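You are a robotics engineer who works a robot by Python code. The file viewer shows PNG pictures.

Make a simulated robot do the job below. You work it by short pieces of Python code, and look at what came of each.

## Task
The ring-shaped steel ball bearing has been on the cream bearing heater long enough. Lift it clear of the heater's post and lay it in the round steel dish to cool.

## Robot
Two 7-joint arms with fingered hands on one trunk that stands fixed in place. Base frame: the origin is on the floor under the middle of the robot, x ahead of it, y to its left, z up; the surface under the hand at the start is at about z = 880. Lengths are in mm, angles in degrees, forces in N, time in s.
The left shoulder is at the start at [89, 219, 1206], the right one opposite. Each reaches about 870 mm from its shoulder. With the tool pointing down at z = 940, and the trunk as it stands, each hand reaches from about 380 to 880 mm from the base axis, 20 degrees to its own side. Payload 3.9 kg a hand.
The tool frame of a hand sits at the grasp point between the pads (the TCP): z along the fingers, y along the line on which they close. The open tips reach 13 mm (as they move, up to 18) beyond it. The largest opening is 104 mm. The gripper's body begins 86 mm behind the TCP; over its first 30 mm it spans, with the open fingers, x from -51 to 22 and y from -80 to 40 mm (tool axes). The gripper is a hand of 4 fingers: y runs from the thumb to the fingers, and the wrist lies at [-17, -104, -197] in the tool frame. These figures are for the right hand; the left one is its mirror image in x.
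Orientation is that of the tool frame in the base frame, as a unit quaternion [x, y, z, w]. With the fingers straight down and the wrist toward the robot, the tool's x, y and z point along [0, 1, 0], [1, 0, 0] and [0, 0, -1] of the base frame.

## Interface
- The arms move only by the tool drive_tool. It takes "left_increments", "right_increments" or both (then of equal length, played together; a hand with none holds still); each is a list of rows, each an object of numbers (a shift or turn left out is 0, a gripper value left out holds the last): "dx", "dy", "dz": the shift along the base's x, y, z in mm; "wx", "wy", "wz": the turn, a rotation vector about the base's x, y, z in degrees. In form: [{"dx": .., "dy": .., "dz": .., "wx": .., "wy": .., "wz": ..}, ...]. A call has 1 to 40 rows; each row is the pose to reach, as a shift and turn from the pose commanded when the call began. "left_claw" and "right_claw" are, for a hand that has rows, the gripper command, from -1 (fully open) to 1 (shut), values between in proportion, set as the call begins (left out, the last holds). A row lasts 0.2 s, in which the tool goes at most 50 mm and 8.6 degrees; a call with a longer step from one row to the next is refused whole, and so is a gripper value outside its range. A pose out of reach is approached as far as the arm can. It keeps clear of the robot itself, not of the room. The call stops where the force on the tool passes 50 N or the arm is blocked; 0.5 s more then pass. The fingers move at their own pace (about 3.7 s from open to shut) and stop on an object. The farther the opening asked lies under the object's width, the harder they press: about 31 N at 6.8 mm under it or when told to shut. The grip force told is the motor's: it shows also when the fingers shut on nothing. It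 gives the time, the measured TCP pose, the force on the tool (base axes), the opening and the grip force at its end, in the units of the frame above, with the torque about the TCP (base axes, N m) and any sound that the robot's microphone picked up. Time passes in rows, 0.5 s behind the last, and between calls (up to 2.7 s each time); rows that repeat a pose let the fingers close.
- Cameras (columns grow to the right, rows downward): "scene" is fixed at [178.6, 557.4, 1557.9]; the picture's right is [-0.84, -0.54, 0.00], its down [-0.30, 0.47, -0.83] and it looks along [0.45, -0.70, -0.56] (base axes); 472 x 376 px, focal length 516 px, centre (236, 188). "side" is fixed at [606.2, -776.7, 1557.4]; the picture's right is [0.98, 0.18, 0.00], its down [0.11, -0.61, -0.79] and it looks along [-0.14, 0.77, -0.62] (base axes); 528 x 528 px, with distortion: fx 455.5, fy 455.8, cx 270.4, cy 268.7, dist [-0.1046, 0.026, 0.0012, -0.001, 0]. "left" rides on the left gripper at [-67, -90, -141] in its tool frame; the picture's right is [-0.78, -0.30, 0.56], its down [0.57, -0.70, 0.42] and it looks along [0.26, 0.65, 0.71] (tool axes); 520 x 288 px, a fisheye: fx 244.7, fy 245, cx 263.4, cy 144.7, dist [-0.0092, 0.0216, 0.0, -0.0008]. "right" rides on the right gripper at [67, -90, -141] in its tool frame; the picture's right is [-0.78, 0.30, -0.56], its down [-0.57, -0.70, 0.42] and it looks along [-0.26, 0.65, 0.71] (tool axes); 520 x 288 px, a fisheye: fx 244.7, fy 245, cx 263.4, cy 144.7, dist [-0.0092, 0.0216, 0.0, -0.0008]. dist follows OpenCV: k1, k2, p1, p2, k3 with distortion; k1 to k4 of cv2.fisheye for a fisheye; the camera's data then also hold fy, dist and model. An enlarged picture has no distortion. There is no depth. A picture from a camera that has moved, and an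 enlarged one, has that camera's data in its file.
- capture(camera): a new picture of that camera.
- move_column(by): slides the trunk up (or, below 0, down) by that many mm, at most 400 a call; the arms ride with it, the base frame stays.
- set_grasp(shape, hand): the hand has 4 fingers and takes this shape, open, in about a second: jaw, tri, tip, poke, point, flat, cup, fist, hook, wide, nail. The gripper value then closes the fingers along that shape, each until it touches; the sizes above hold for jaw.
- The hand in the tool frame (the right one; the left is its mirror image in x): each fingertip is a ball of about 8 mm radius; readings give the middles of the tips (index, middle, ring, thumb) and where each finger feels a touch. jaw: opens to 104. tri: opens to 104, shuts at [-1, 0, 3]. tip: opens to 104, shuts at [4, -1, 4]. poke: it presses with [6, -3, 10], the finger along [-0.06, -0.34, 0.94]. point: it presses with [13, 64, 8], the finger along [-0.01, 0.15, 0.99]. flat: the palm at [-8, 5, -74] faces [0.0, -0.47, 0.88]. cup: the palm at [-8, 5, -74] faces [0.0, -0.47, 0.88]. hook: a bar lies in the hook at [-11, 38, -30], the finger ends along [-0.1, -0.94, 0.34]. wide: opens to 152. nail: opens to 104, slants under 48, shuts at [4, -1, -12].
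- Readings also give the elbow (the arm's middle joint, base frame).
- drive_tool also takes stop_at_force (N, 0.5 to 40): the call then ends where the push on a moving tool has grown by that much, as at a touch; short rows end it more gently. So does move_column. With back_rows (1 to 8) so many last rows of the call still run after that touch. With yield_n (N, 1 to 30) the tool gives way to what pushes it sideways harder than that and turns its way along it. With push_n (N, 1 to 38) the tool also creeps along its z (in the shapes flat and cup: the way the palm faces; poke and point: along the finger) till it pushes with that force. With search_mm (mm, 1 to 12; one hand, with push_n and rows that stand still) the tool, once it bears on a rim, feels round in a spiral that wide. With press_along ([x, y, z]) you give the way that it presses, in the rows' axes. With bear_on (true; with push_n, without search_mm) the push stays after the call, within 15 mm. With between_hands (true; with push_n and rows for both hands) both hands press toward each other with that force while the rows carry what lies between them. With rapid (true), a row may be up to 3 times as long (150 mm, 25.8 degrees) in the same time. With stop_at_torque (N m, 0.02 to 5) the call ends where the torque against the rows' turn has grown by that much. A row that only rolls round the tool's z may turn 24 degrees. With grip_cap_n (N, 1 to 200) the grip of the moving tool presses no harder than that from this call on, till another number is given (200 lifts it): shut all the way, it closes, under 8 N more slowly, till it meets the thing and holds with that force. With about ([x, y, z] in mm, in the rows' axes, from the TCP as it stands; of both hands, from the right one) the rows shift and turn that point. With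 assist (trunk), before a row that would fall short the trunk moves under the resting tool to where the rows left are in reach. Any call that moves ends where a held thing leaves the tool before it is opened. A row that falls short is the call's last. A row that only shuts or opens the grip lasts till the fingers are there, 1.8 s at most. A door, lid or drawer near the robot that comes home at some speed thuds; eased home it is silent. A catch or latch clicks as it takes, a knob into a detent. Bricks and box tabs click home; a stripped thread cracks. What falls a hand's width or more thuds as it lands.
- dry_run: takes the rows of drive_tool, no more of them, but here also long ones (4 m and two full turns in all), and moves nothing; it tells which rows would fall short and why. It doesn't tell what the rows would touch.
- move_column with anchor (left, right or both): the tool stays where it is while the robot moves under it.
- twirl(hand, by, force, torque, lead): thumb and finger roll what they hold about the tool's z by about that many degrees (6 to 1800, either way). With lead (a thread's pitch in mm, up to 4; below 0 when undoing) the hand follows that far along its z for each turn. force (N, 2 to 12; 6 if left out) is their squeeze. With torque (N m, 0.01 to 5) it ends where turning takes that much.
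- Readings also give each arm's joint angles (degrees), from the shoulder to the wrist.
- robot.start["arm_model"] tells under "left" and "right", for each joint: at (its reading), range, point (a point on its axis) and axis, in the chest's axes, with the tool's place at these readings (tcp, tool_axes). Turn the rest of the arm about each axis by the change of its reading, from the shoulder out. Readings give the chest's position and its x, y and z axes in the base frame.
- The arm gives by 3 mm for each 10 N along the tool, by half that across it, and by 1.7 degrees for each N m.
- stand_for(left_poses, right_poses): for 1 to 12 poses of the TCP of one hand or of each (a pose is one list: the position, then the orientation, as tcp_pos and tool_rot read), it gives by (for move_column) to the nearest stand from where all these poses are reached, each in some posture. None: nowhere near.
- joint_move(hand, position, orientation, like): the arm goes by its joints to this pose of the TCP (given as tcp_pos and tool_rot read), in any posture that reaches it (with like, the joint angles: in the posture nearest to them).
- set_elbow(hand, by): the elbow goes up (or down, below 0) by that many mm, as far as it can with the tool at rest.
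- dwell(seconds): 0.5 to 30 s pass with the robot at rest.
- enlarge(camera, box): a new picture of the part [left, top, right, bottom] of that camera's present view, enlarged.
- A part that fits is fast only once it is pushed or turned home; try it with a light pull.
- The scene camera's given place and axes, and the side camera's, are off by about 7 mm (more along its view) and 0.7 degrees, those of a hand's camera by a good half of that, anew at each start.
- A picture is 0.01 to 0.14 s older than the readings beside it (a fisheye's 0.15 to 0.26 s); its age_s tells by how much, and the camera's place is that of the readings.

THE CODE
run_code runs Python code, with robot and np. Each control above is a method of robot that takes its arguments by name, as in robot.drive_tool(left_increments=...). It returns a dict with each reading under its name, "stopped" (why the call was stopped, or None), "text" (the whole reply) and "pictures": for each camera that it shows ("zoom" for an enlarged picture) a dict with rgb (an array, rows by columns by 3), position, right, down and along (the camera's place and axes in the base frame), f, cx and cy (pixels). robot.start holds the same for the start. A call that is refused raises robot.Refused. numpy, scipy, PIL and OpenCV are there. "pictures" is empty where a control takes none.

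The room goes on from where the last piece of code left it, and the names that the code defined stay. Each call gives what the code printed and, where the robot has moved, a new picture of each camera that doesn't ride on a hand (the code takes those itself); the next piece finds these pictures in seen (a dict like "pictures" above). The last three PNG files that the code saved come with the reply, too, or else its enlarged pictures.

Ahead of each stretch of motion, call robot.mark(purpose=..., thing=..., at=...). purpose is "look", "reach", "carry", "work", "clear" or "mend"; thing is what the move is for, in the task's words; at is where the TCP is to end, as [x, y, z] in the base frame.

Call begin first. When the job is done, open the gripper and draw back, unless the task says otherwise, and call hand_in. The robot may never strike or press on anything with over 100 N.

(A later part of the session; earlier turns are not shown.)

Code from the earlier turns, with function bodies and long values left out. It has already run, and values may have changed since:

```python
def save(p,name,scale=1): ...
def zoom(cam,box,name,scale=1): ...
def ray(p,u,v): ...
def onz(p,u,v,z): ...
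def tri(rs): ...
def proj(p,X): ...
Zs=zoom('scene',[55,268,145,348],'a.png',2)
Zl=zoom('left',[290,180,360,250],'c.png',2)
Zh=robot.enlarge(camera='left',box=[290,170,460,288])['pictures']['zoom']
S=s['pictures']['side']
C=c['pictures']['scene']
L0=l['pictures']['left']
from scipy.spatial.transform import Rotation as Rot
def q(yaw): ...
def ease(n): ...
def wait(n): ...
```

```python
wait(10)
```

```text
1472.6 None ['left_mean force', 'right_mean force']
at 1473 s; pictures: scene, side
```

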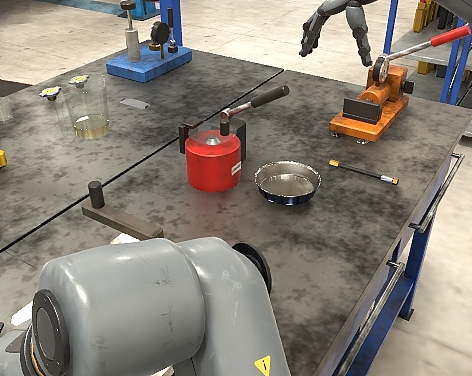

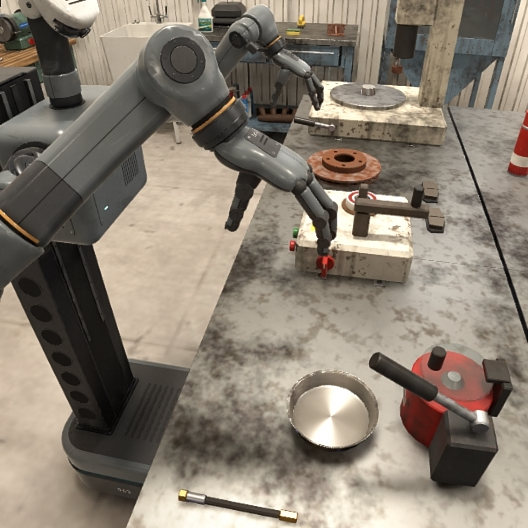

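```python
wait(11)
Zl2=zoom('left',[338,20,412,94],'a.png',2)
Zr=zoom('right',[155,158,243,246],'b.png',2)
Zl3=zoom('left',[300,0,510,170],'c.png',2)
```

```text
1802.6 None ['left_mean force', 'right_mean force']
at 1803 s; pictures: scene, side, a.png, b.png, c.png
```

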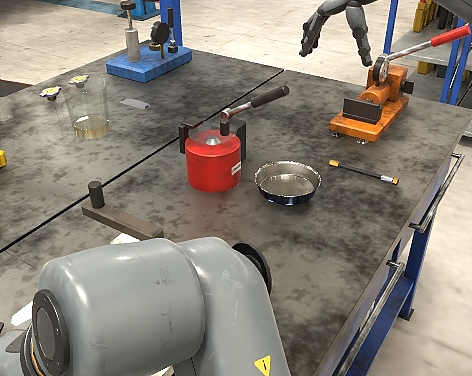

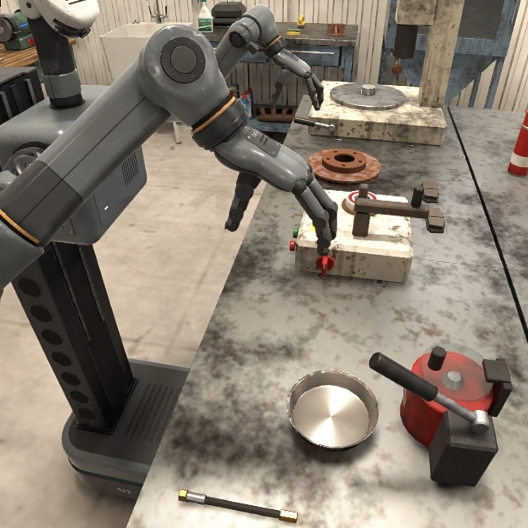

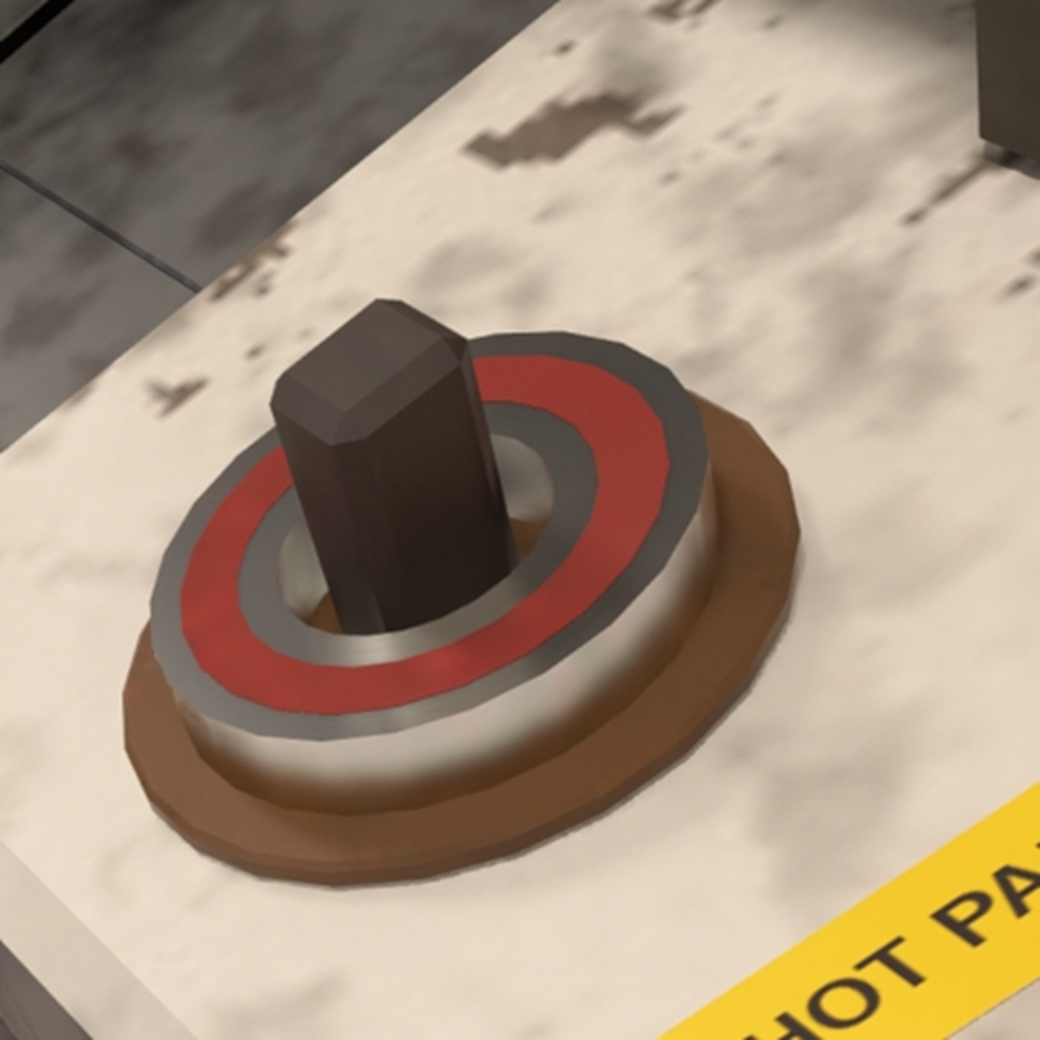

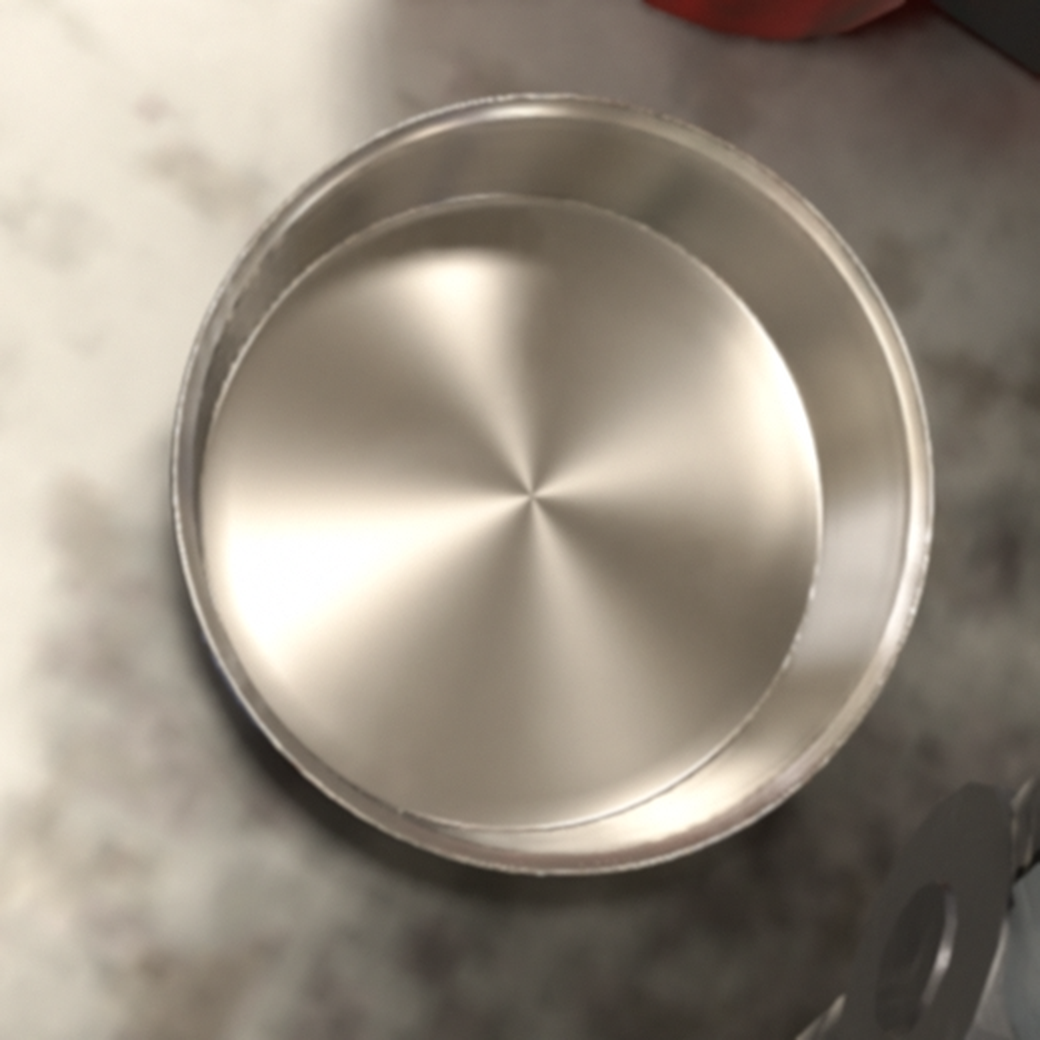

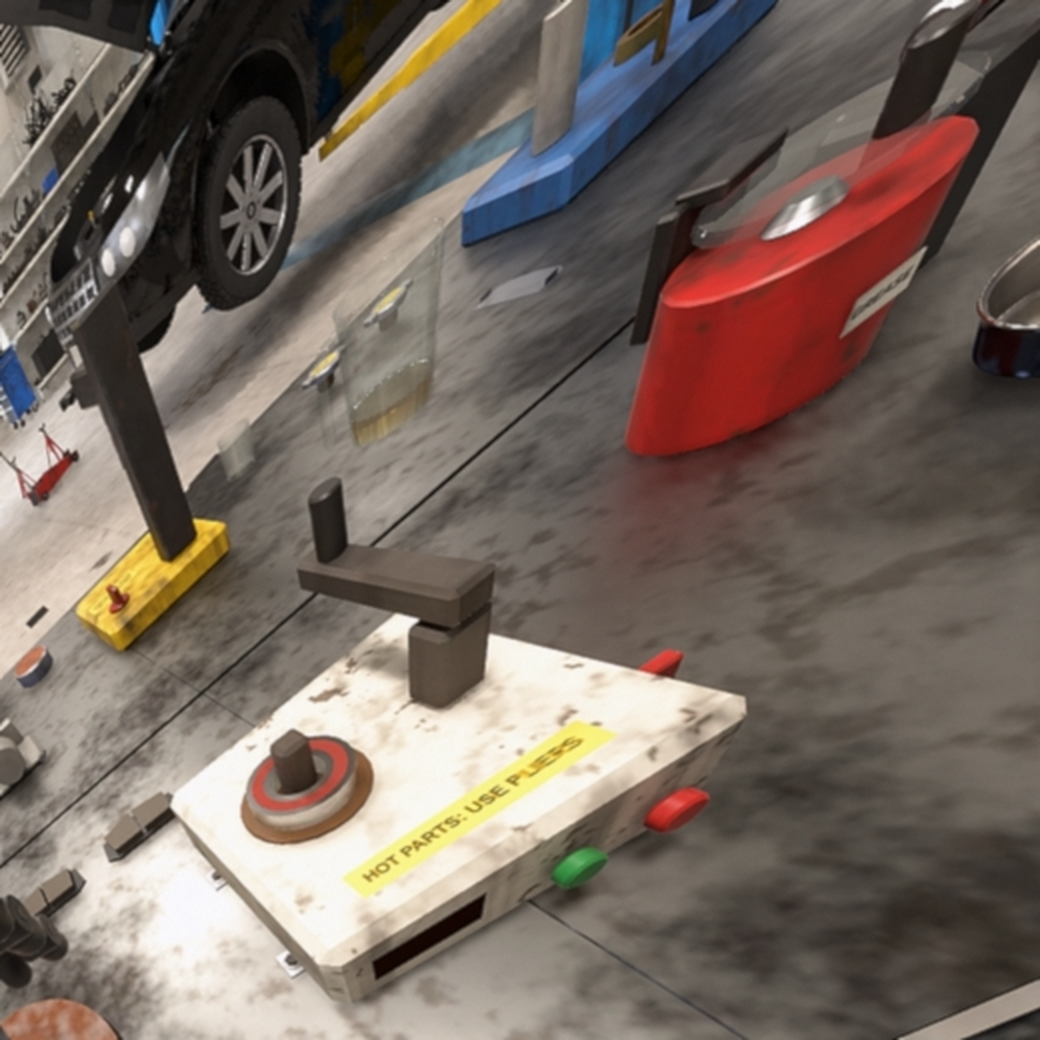

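```python
from scipy.optimize import least_squares
def circ(p,pts,z,sc=2):
    P=np.array([onz(p,(u+.5)/sc-.5,(v+.5)/sc-.5,z)[:2] for u,v in pts])
    A=np.c_[2*P,np.ones(len(P))]; k=np.linalg.lstsq(A,(P**2).sum(1),rcond=None)[0]
    rr=np.sqrt(k[2]+k[0]**2+k[1]**2); return k[:2],round(2*rr,1),round(float(np.std(np.linalg.norm(P-k[:2],axis=1))),2)
ol=[(458,140),(600,190),(660,247),(718,400),(720,478),(657,635),(530,730),(450,746),(300,715),(190,605),(153,405),(215,252),(330,160)]
ol2=[(560,331),(625,343),(700,405),(710,455),(668,565),(550,667),(400,734),(325,741),(205,714),(151,607),(205,497)]
os_=[(560,152),(672,195),(722,270),(708,368),(625,459),(490,514),(420,523),(292,503),(214,437),(206,345),(270,243)]
print('post top L-L',tri([ray(Zl,313/2,368/2),ray(Zl2,364/2,353/2)]))
for z in (990,995,1000,1005): print(z,circ(Zl,ol,z),circ(Zl2,ol2,z),circ(Zs,os_,z))
bl2=[(715,560),(680,635),(565,738),(425,805),(350,815),(235,790),(198,755)]
for z in (975,980,985): print('bottom',z,circ(Zl2,bl2,z))
rim=[(540,93),(750,152),(880,310),(934,500),(880,690),(760,817),(560,877),(350,815),(225,670),(171,470),(230,270),(370,140)]
flo=[(500,194),(700,258),(800,400),(822,520),(770,690),(640,800),(500,830),(215,410),(330,250)]
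for z in (915,920,925): print('rim',z,circ(Zr,rim,z))
print('floor',circ(Zr,flo,882))
print('knob',tri([ray(Zl3,325/2,487/2),ray(L0,657/2,198/2),ray(C,189/2,370/2),ray(S,836/2,373/2)]))
print('yoke near corner',tri([ray(Zl3,460/2,597/2),ray(Zh,352/2,172/2)]))
print('lever end',tri([ray(S,752/2,718/2),ray(seen['scene'],286,90)]))
print('label corners',tri([ray(Zh,191/2,569/2),ray(Zl3,343/2,880/2)]),tri([ray(Zh,627/2,442/2),ray(Zl3,616/2,735/2)]))
```

```text
post top L-L (array([ 639.5,  221. , 1030.1]), [0.7, 0.7])
990 (array([640.7, 221.6]), np.float64(81.3), 0.17) (array([644.1, 219.6]), np.float64(81.1), 0.32) (array([640.5, 215.9]), np.float64(79.9), 0.37)
995 (array([638.8, 220.4]), np.float64(80.3), 0.17) (array([639.2, 221.8]), np.float64(79.7), 0.32) (array([636.4, 218.9]), np.float64(79.2), 0.37)
1000 (array([636.9, 219.2]), np.float64(79.3), 0.16) (array([634.3, 224.1]), np.float64(78.4), 0.31) (array([632.4, 221.9]), np.float64(78.5), 0.36)
1005 (array([635. , 217.9]), np.float64(78.3), 0.16) (array([629.4, 226.4]), np.float64(77.0), 0.31) (array([628.3, 224.9]), np.float64(77.8), 0.36)
bottom 975 (array([642.8, 221.5]), np.float64(80.4), 0.56)
bottom 980 (array([638.1, 223.6]), np.float64(79.2), 0.56)
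bottom 985 (array([633.5, 225.7]), np.float64(77.9), 0.55)
rim 915 (array([ 624.5, -333.7]), np.float64(151.8), 0.64)
rim 920 (array([ 622.4, -332.7]), np.float64(150.1), 0.63)
rim 925 (array([ 620.3, -331.7]), np.float64(148.5), 0.63)
floor (array([ 626.4, -334.3]), np.float64(129.6), 0.23)
knob (array([ 747.3,  103.3, 1104.3]), [1.9, 3.7, 6.8, 11.5])
yoke near corner (array([ 623.3,  109.6, 1050.6]), [0.4, 0.4])
lever end (array([ 663.1, -380.2, 1109. ]), [6.3, 6.3])
label corners (array([551.2, 250.6, 967.5]), [0.4, 0.4]) (array([527.8,  90.6, 969.6]), [0.9, 0.9])
at 1803 s; pictures: none, as the robot has not moved
```

```python
P0=np.array([521.7,-307.7,1235.7])
def row(d,yaw=0): return dict(dx=float(d[0]),dy=float(d[1]),dz=float(d[2]),wz=float(yaw))
for yaw in (25,30,35,40):
    T=np.array([639,221,1065.])
    rows=[row((T-P0)*t,yaw*t) for t in ease(20)]+[row(np.array([639,221,z])-P0,yaw) for z in (1030,994,1030,1075)]
    print(yaw,robot.dry_run(right_increments=rows)['text'])
Ya=zoom('side',[355,330,515,490],'a.png',2)
Yb=zoom('scene',[190,70,330,215],'b.png',2)
Yc=zoom('right',[235,105,315,185],'c.png',2)
```

```text
25 every row is in reach
right fingertips at the last pose, as now bent (base frame): [[687.0, 256.0, 1073.0], [698.0, 236.0, 1072.0], [707.0, 214.0, 1076.0], [584.0, 195.0, 1075.0]]
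30 every row is in reach
right fingertips at the last pose, as now bent (base frame): [[684.0, 260.0, 1073.0], [696.0, 241.0, 1072.0], [707.0, 220.0, 1076.0], [587.0, 190.0, 1075.0]]
35 every row is in reach
right fingertips at the last pose, as now bent (base frame): [[680.0, 264.0, 1073.0], [694.0, 246.0, 1072.0], [707.0, 226.0, 1076.0], [590.0, 186.0, 1075.0]]
40 every row is in reach
right fingertips at the last pose, as now bent (base frame): [[676.0, 267.0, 1073.0], [692.0, 251.0, 1072.0], [707.0, 232.0, 1076.0], [593.0, 182.0, 1075.0]]
at 1803 s; pictures: scene, side, a.png, b.png, c.png
```

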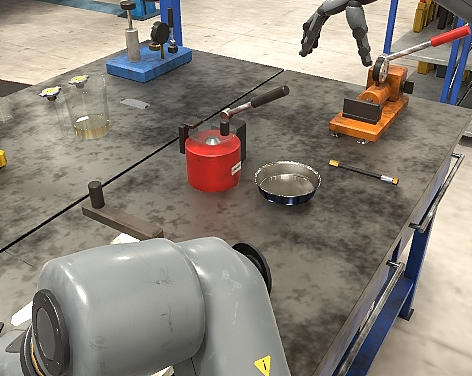

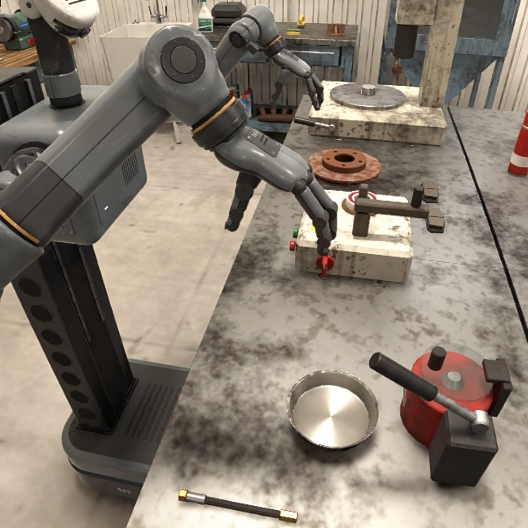

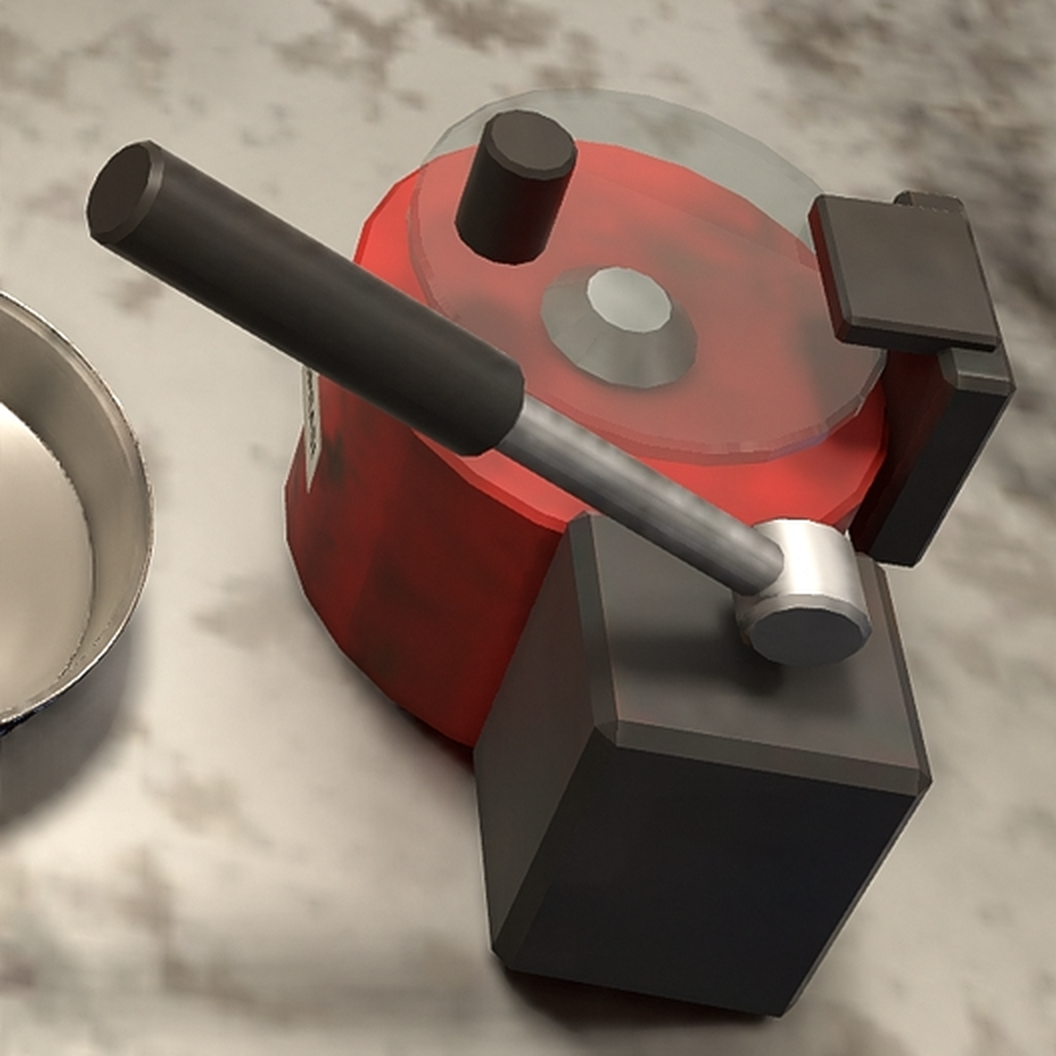

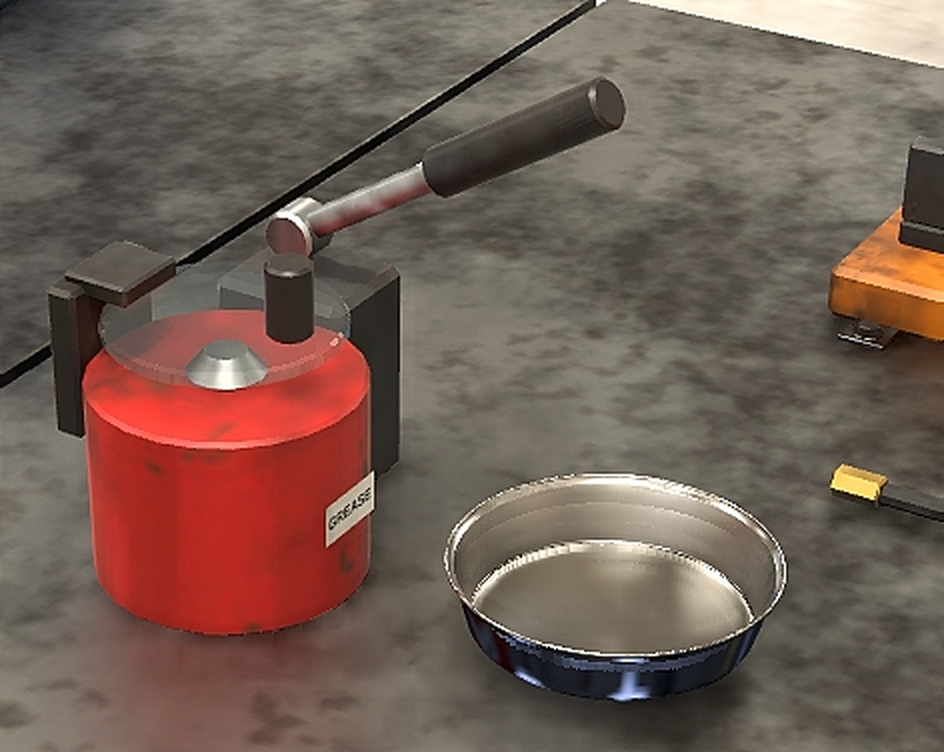

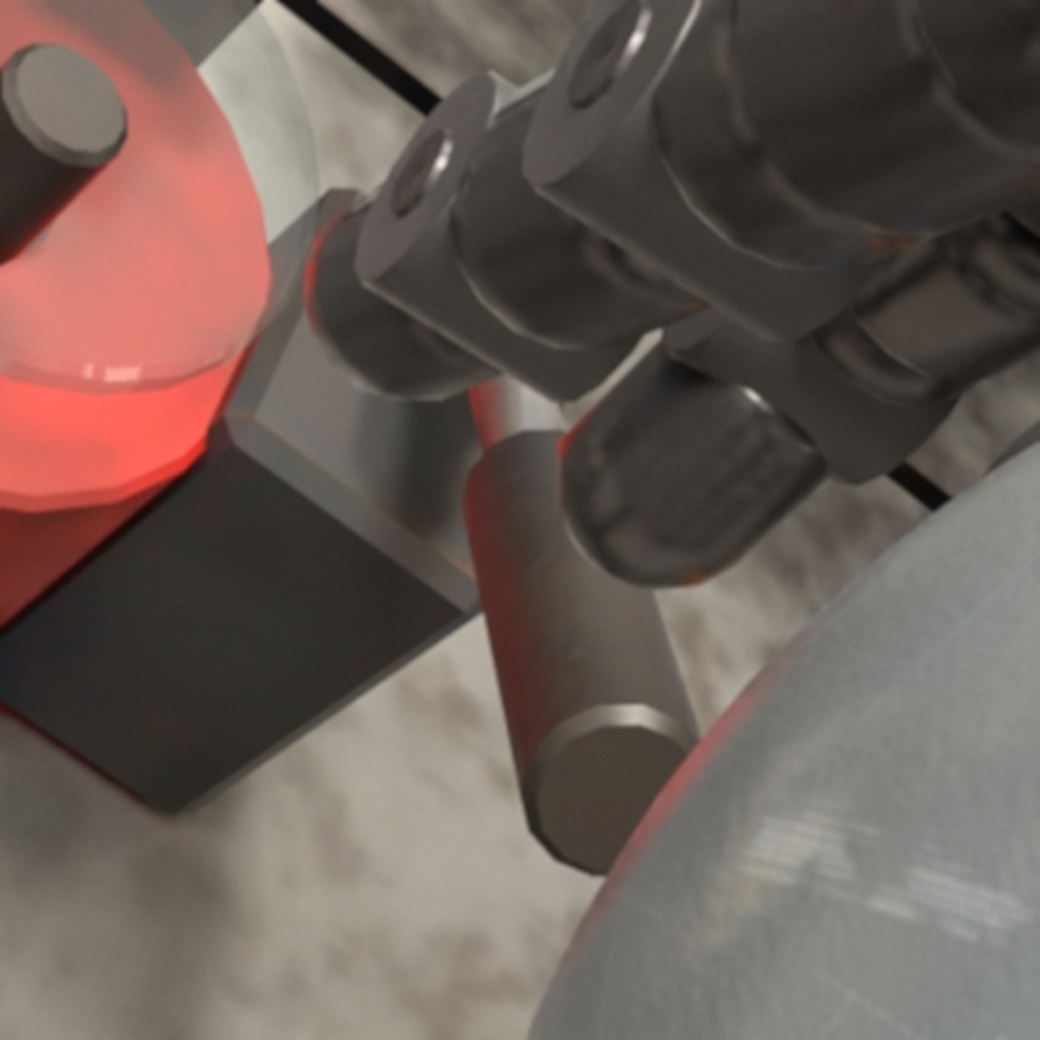

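```python
print('lever end',tri([ray(Ya,121/2,190/2),ray(Yb,609/2,102/2),ray(Yc,615/2,800/2)]))
print('lever mid',tri([ray(Ya,492/2,405/2),ray(Yb,437/2,174/2)]))
def bez(ctrl,n):
    ctrl=np.array(ctrl,float); from math import comb
    s=np.linspace(0,1,600);k=len(ctrl)-1
    B=sum(comb(k,i)*((1-s)**(k-i)*s**i)[:,None]*ctrl[i] for i in range(k+1))
    L=np.r_[0,np.cumsum(np.linalg.norm(np.diff(B[:,:3],axis=0),axis=1))]
    return np.array([[np.interp(t*L[-1],L,B[:,j]) for j in range(B.shape[1])] for t in ease(n)])
cmd=np.r_[P0,0.]
def rows_to(path): return [row(p[:3]-cmd[:3],p[3]-cmd[3]) for p in path]
path=bez([cmd,[545,-60,1215,12],[630,215,1190,30],[639,221,1068,30]],22)
print(path[8:])
rows=rows_to(path); d=robot.dry_run(right_increments=rows); print(d['text'])
if 'every row is in reach' in d['text']:
    robot.mark(purpose='reach',thing='ring-shaped steel ball bearing',at=[639,221,994])
    g=robot.set_grasp(shape='tri',hand='right'); print(g['right_fingertips'],g['right_opening'])
    m=robot.drive_tool(right_increments=rows); cmd=path[-1].copy()
    print(m['stopped'],{k:v for k,v in m.items() if k.startswith('right')})
    R1=robot.capture(camera='right')['pictures']['right']; save(R1,'a.png',2)
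    u,v=proj(R1,[639,221,994])[0]; print(u,v)
    Zr1=zoom('right',[int(u-60),int(v-60),int(u+60),int(min(v+60,288))],'b.png',2)
    Zl4=zoom('left',[300,0,430,100],'c.png',2)
```

```text
lever end (array([ 661.8, -383.1, 1109.8]), [5.7, 5.3, 1.5])
lever mid (array([ 746.1, -381.4, 1056.6]), [6.8, 6.8])
[[ 553.3  -96.7 1214.9   11.1]
 [ 561.6  -56.3 1209.3   13.4]
 [ 570.7  -15.3 1202.7   15.8]
 [ 580.3   25.3 1194.8   18.2]
 [ 590.1   64.6 1185.5   20.5]
 [ 600.   101.7 1174.4   22.8]
 [ 609.5  135.4 1161.5   24.8]
 [ 618.3  164.8 1146.5   26.6]
 [ 625.9  188.4 1129.5   28.1]
 [ 631.8  205.3 1111.4   29.1]
 [ 635.7  215.2 1094.    29.7]
 [ 637.8  219.5 1079.9   29.9]
 [ 638.8  220.8 1071.    30. ]
 [ 639.   221.  1068.    30. ]]
every row is in reach
right fingertips at the last pose, as now bent (base frame): [[684.0, 260.0, 1066.0], [696.0, 241.0, 1065.0], [707.0, 220.0, 1069.0], [587.0, 190.0, 1068.0]]
[[12.2, 59.4, 2.9], [-10.9, 59.9, 3.9], [-29.9, -7.8, -51.2], [-0.5, -60.1, 0.7]] 104.0
None {'right_tcp_pos': [640.3, 220.3, 1067.3], 'right_tool_rot': [0.499, 0.867, -0.001, 0.001], 'right_ft_force': [0.4, 0.1, -0.2], 'right_torque': [0.02, 0.02, 0.0], 'right_opening': 103.9, 'right_grip_force': 0.0, 'right_shape': 'tri', 'right_fingertips': [[12.2, 59.4, 2.9], [-10.9, 59.9, 3.9], [-30.3, -6.6, -54.7], [-0.5, -60.1, 0.7]], 'right_joint angles': [89.8, 6.8, -63.6, 62.3, 57.6, -69.4, 44.4], 'right_elbow': [369.9, -140.9, 1202.3], "right joints allow a turn about the tool's z of": [40.0, -50.0]}
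220.44694468557472 212.54171999425614
at 1808 s; pictures: scene, side, a.png, b.png, c.png
```

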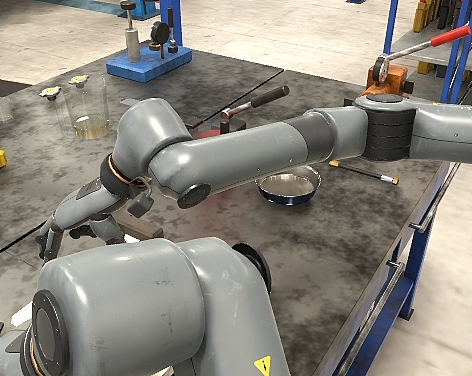

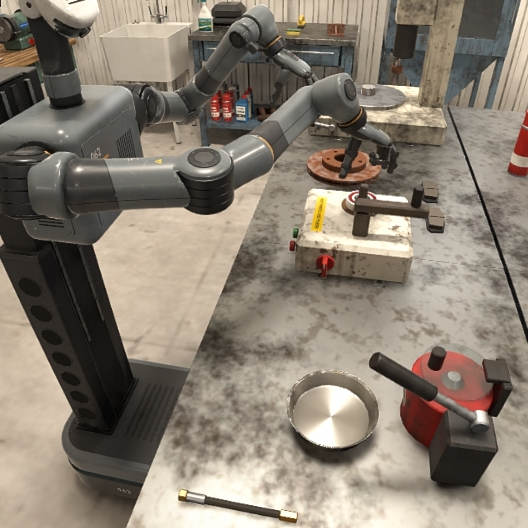

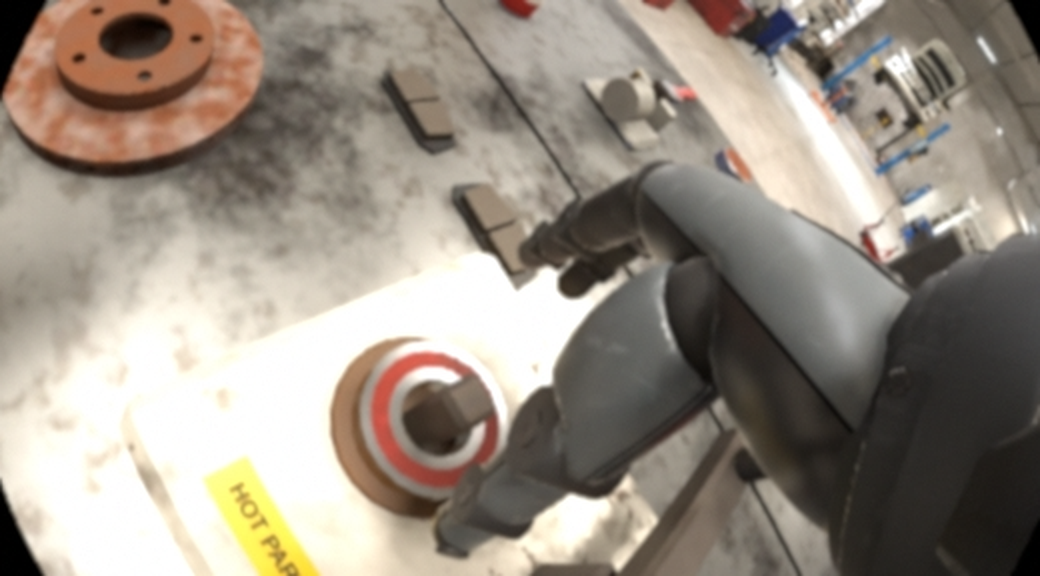

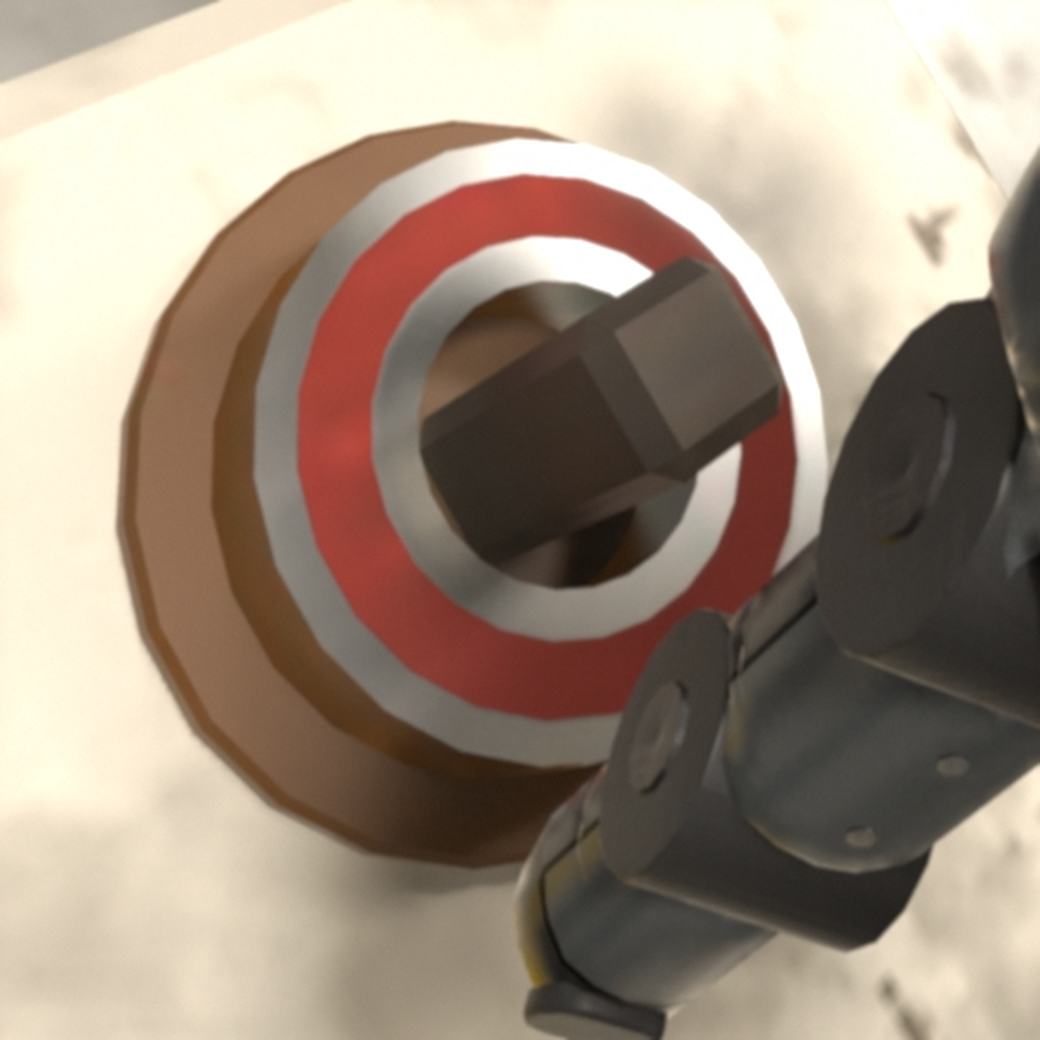

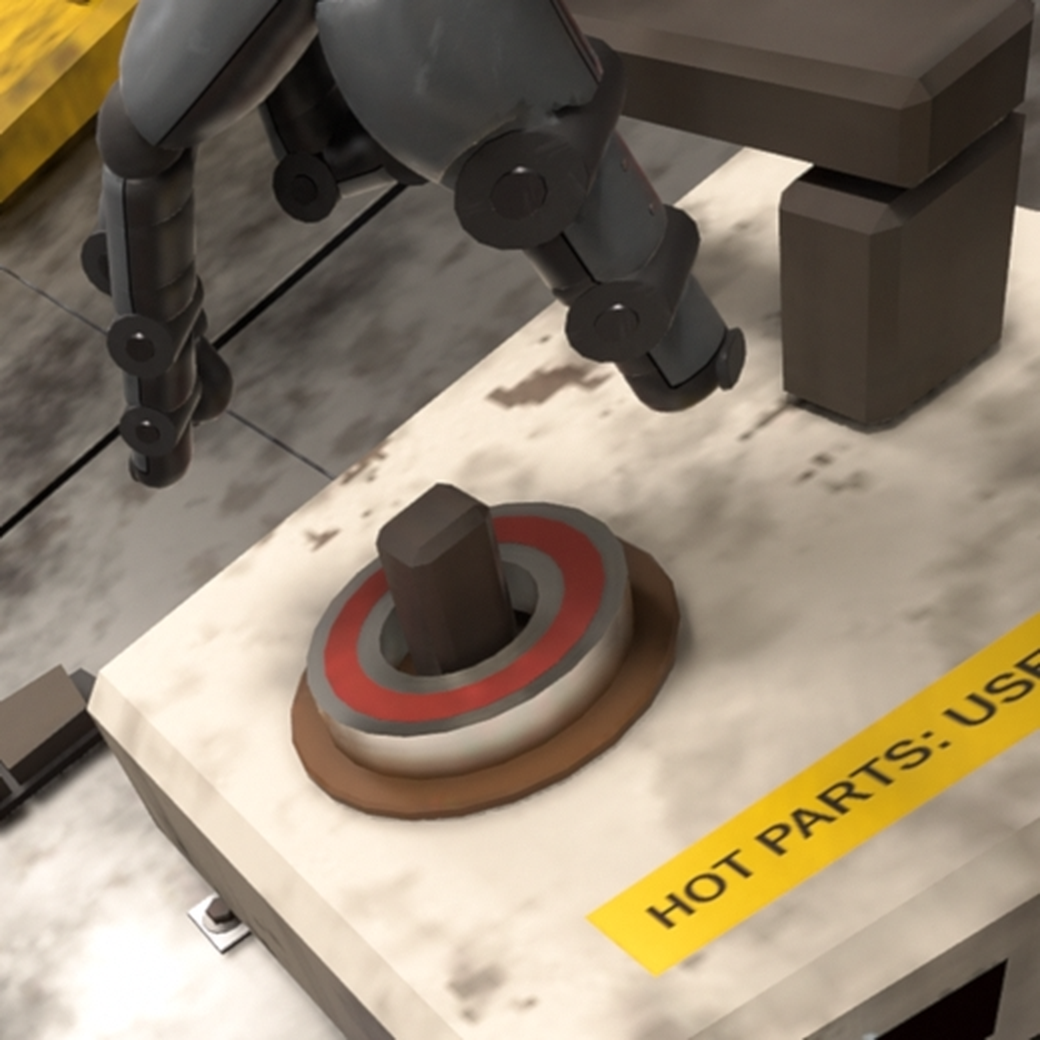

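```python
orr=[(515,138),(445,152),(380,185),(322,238),(280,308),(256,390),(253,477),(275,564),(320,645),(386,710),(465,752),(550,768),(795,320),(820,390),(715,212)]
for z in (988,991,994,997,1000): print(z,circ(Zr1,orr,z))
bot=[(240,340),(216,420),(212,503),(232,588),(275,665),(338,728)]
for z in (970,973,976,979): print('bot',z,circ(Zr1,bot,z))
print('post',tri([ray(Zr1,698/2,358/2),ray(Zl,313/2,368/2),ray(Zl2,364/2,353/2)]))
def tips(m):
    return np.array(m['right_tcp_pos'])+Rot.from_quat(m['right_tool_rot']).apply(np.array(m['right_fingertips']))
tp=tips(m); print(tp); print('in left',proj(Zl4,tp)*2); print('in right',proj(R1,tp)*2, proj(Zr1,tp)*2)
Zd2=zoom('side',[325,135,415,225],'a.png',2); print('in side',proj(Zd2,tp)*2, proj(Zd2,[639.5,221,1030])*2)
```

```text
988 (array([643.4, 224.3]), np.float64(81.8), 0.08)
991 (array([641.8, 224.4]), np.float64(80.7), 0.08)
994 (array([640.2, 224.5]), np.float64(79.6), 0.08)
997 (array([638.7, 224.7]), np.float64(78.5), 0.07)
1000 (array([637.1, 224.8]), np.float64(77.4), 0.07)
bot 970 (array([643.6, 224.4]), np.float64(81.9), 0.05)
bot 973 (array([642.2, 224.5]), np.float64(80.9), 0.04)
bot 976 (array([640.7, 224.6]), np.float64(79.9), 0.04)
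bot 979 (array([639.3, 224.7]), np.float64(78.8), 0.04)
post (array([ 639.6,  222.2, 1030.1]), [2.3, 1.7, 0.9])
[[ 685.5  260.7 1064.3]
 [ 697.6  241.  1063.4]
 [ 649.8  190.9 1122.1]
 [ 588.6  189.7 1066.6]]
in left [[166.  454.8]
 [208.  389.7]
 [438.3  39.1]
 [683.9 359.6]]
in right [[542.6 260.8]
 [580.6 291.1]
 [697.  398.5]
 [471.1 537.8]] [[ 954.5 -157.4]
 [1093.4  -47.4]
 [1554.3  367. ]
 [ 673.8  940.6]]
in side [[647.5 440.3]
 [706.1 491.1]
 [508.  311.7]
 [166.  544.9]] [[401.8 654.8]]
at 1808 s; pictures: a.png
```

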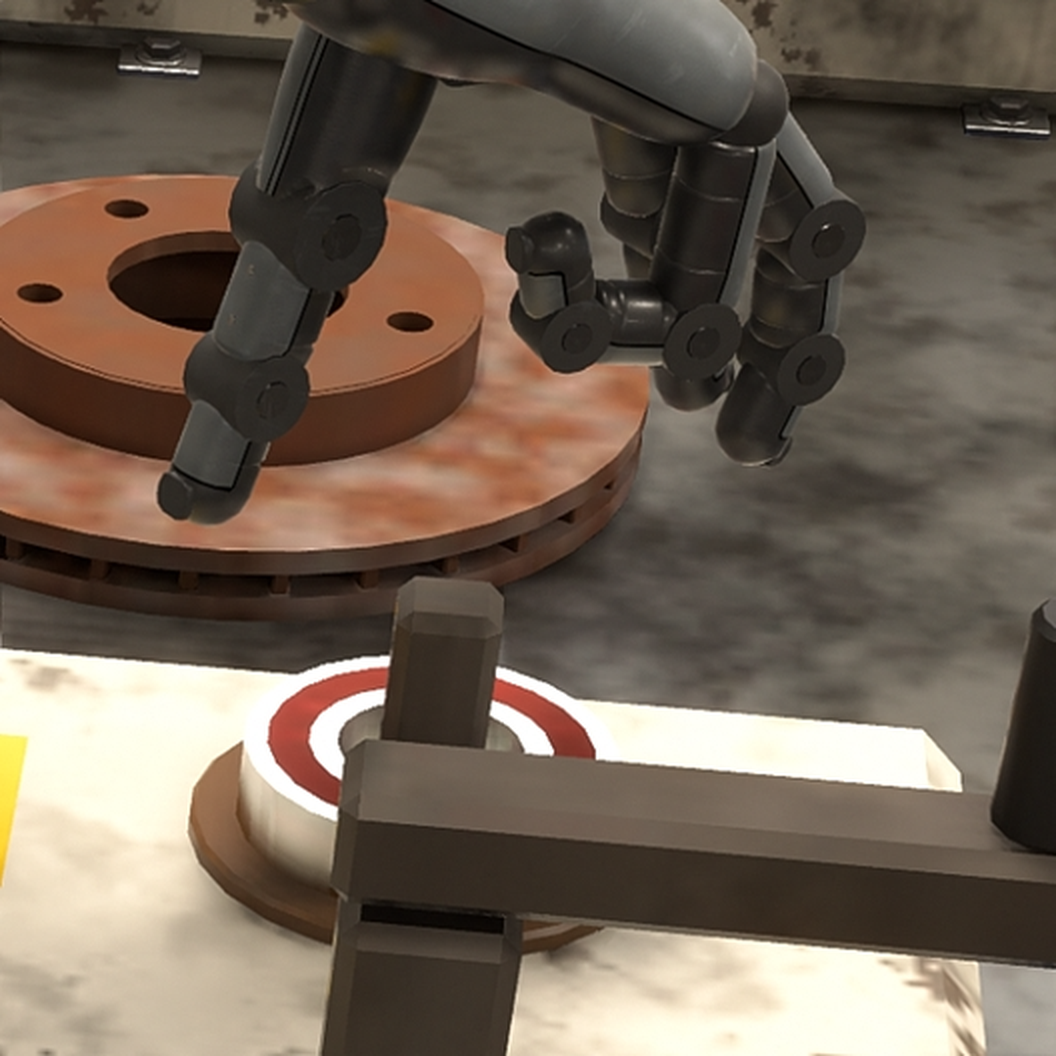

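```python
def show(m): print(m['stopped'],m['time'],{k[6:]:v for k,v in m.items() if k.startswith('right')},[ln for ln in m['text'].split('\n') if 'sound' in ln])
path=bez([cmd,[639.3,222,994,30]],9)
robot.mark(purpose='reach',thing='ring-shaped steel ball bearing',at=[640,222,994])
m=robot.drive_tool(right_increments=rows_to(path)); cmd=path[-1].copy(); show(m)
Zl5=zoom('left',[325,5,425,105],'a.png',2)
Zd3=zoom('side',[325,150,415,240],'b.png',2)
Zr2=zoom('right',[170,90,330,288],'c.png',2)
```

```text
None 1810.7 {'tcp_pos': [639.9, 222.8, 995.3], 'tool_rot': [0.499, 0.867, -0.001, 0.001], 'ft_force': [-0.2, -0.5, -0.2], 'torque': [-0.03, -0.04, -0.01], 'opening': 103.9, 'grip_force': 0.1, 'shape': 'tri', 'fingertips': [[12.2, 59.4, 2.9], [-10.9, 59.9, 3.9], [-30.3, -6.6, -54.7], [-0.5, -60.1, 0.7]], 'joint angles': [83.2, 4.7, -67.7, 61.4, 52.1, -63.8, 46.5], 'elbow': [367.8, -140.8, 1165.6], "joints allow a turn about the tool's z of": [40.0, -50.0]} []
at 1811 s; pictures: scene, side, a.png, b.png, c.png
```

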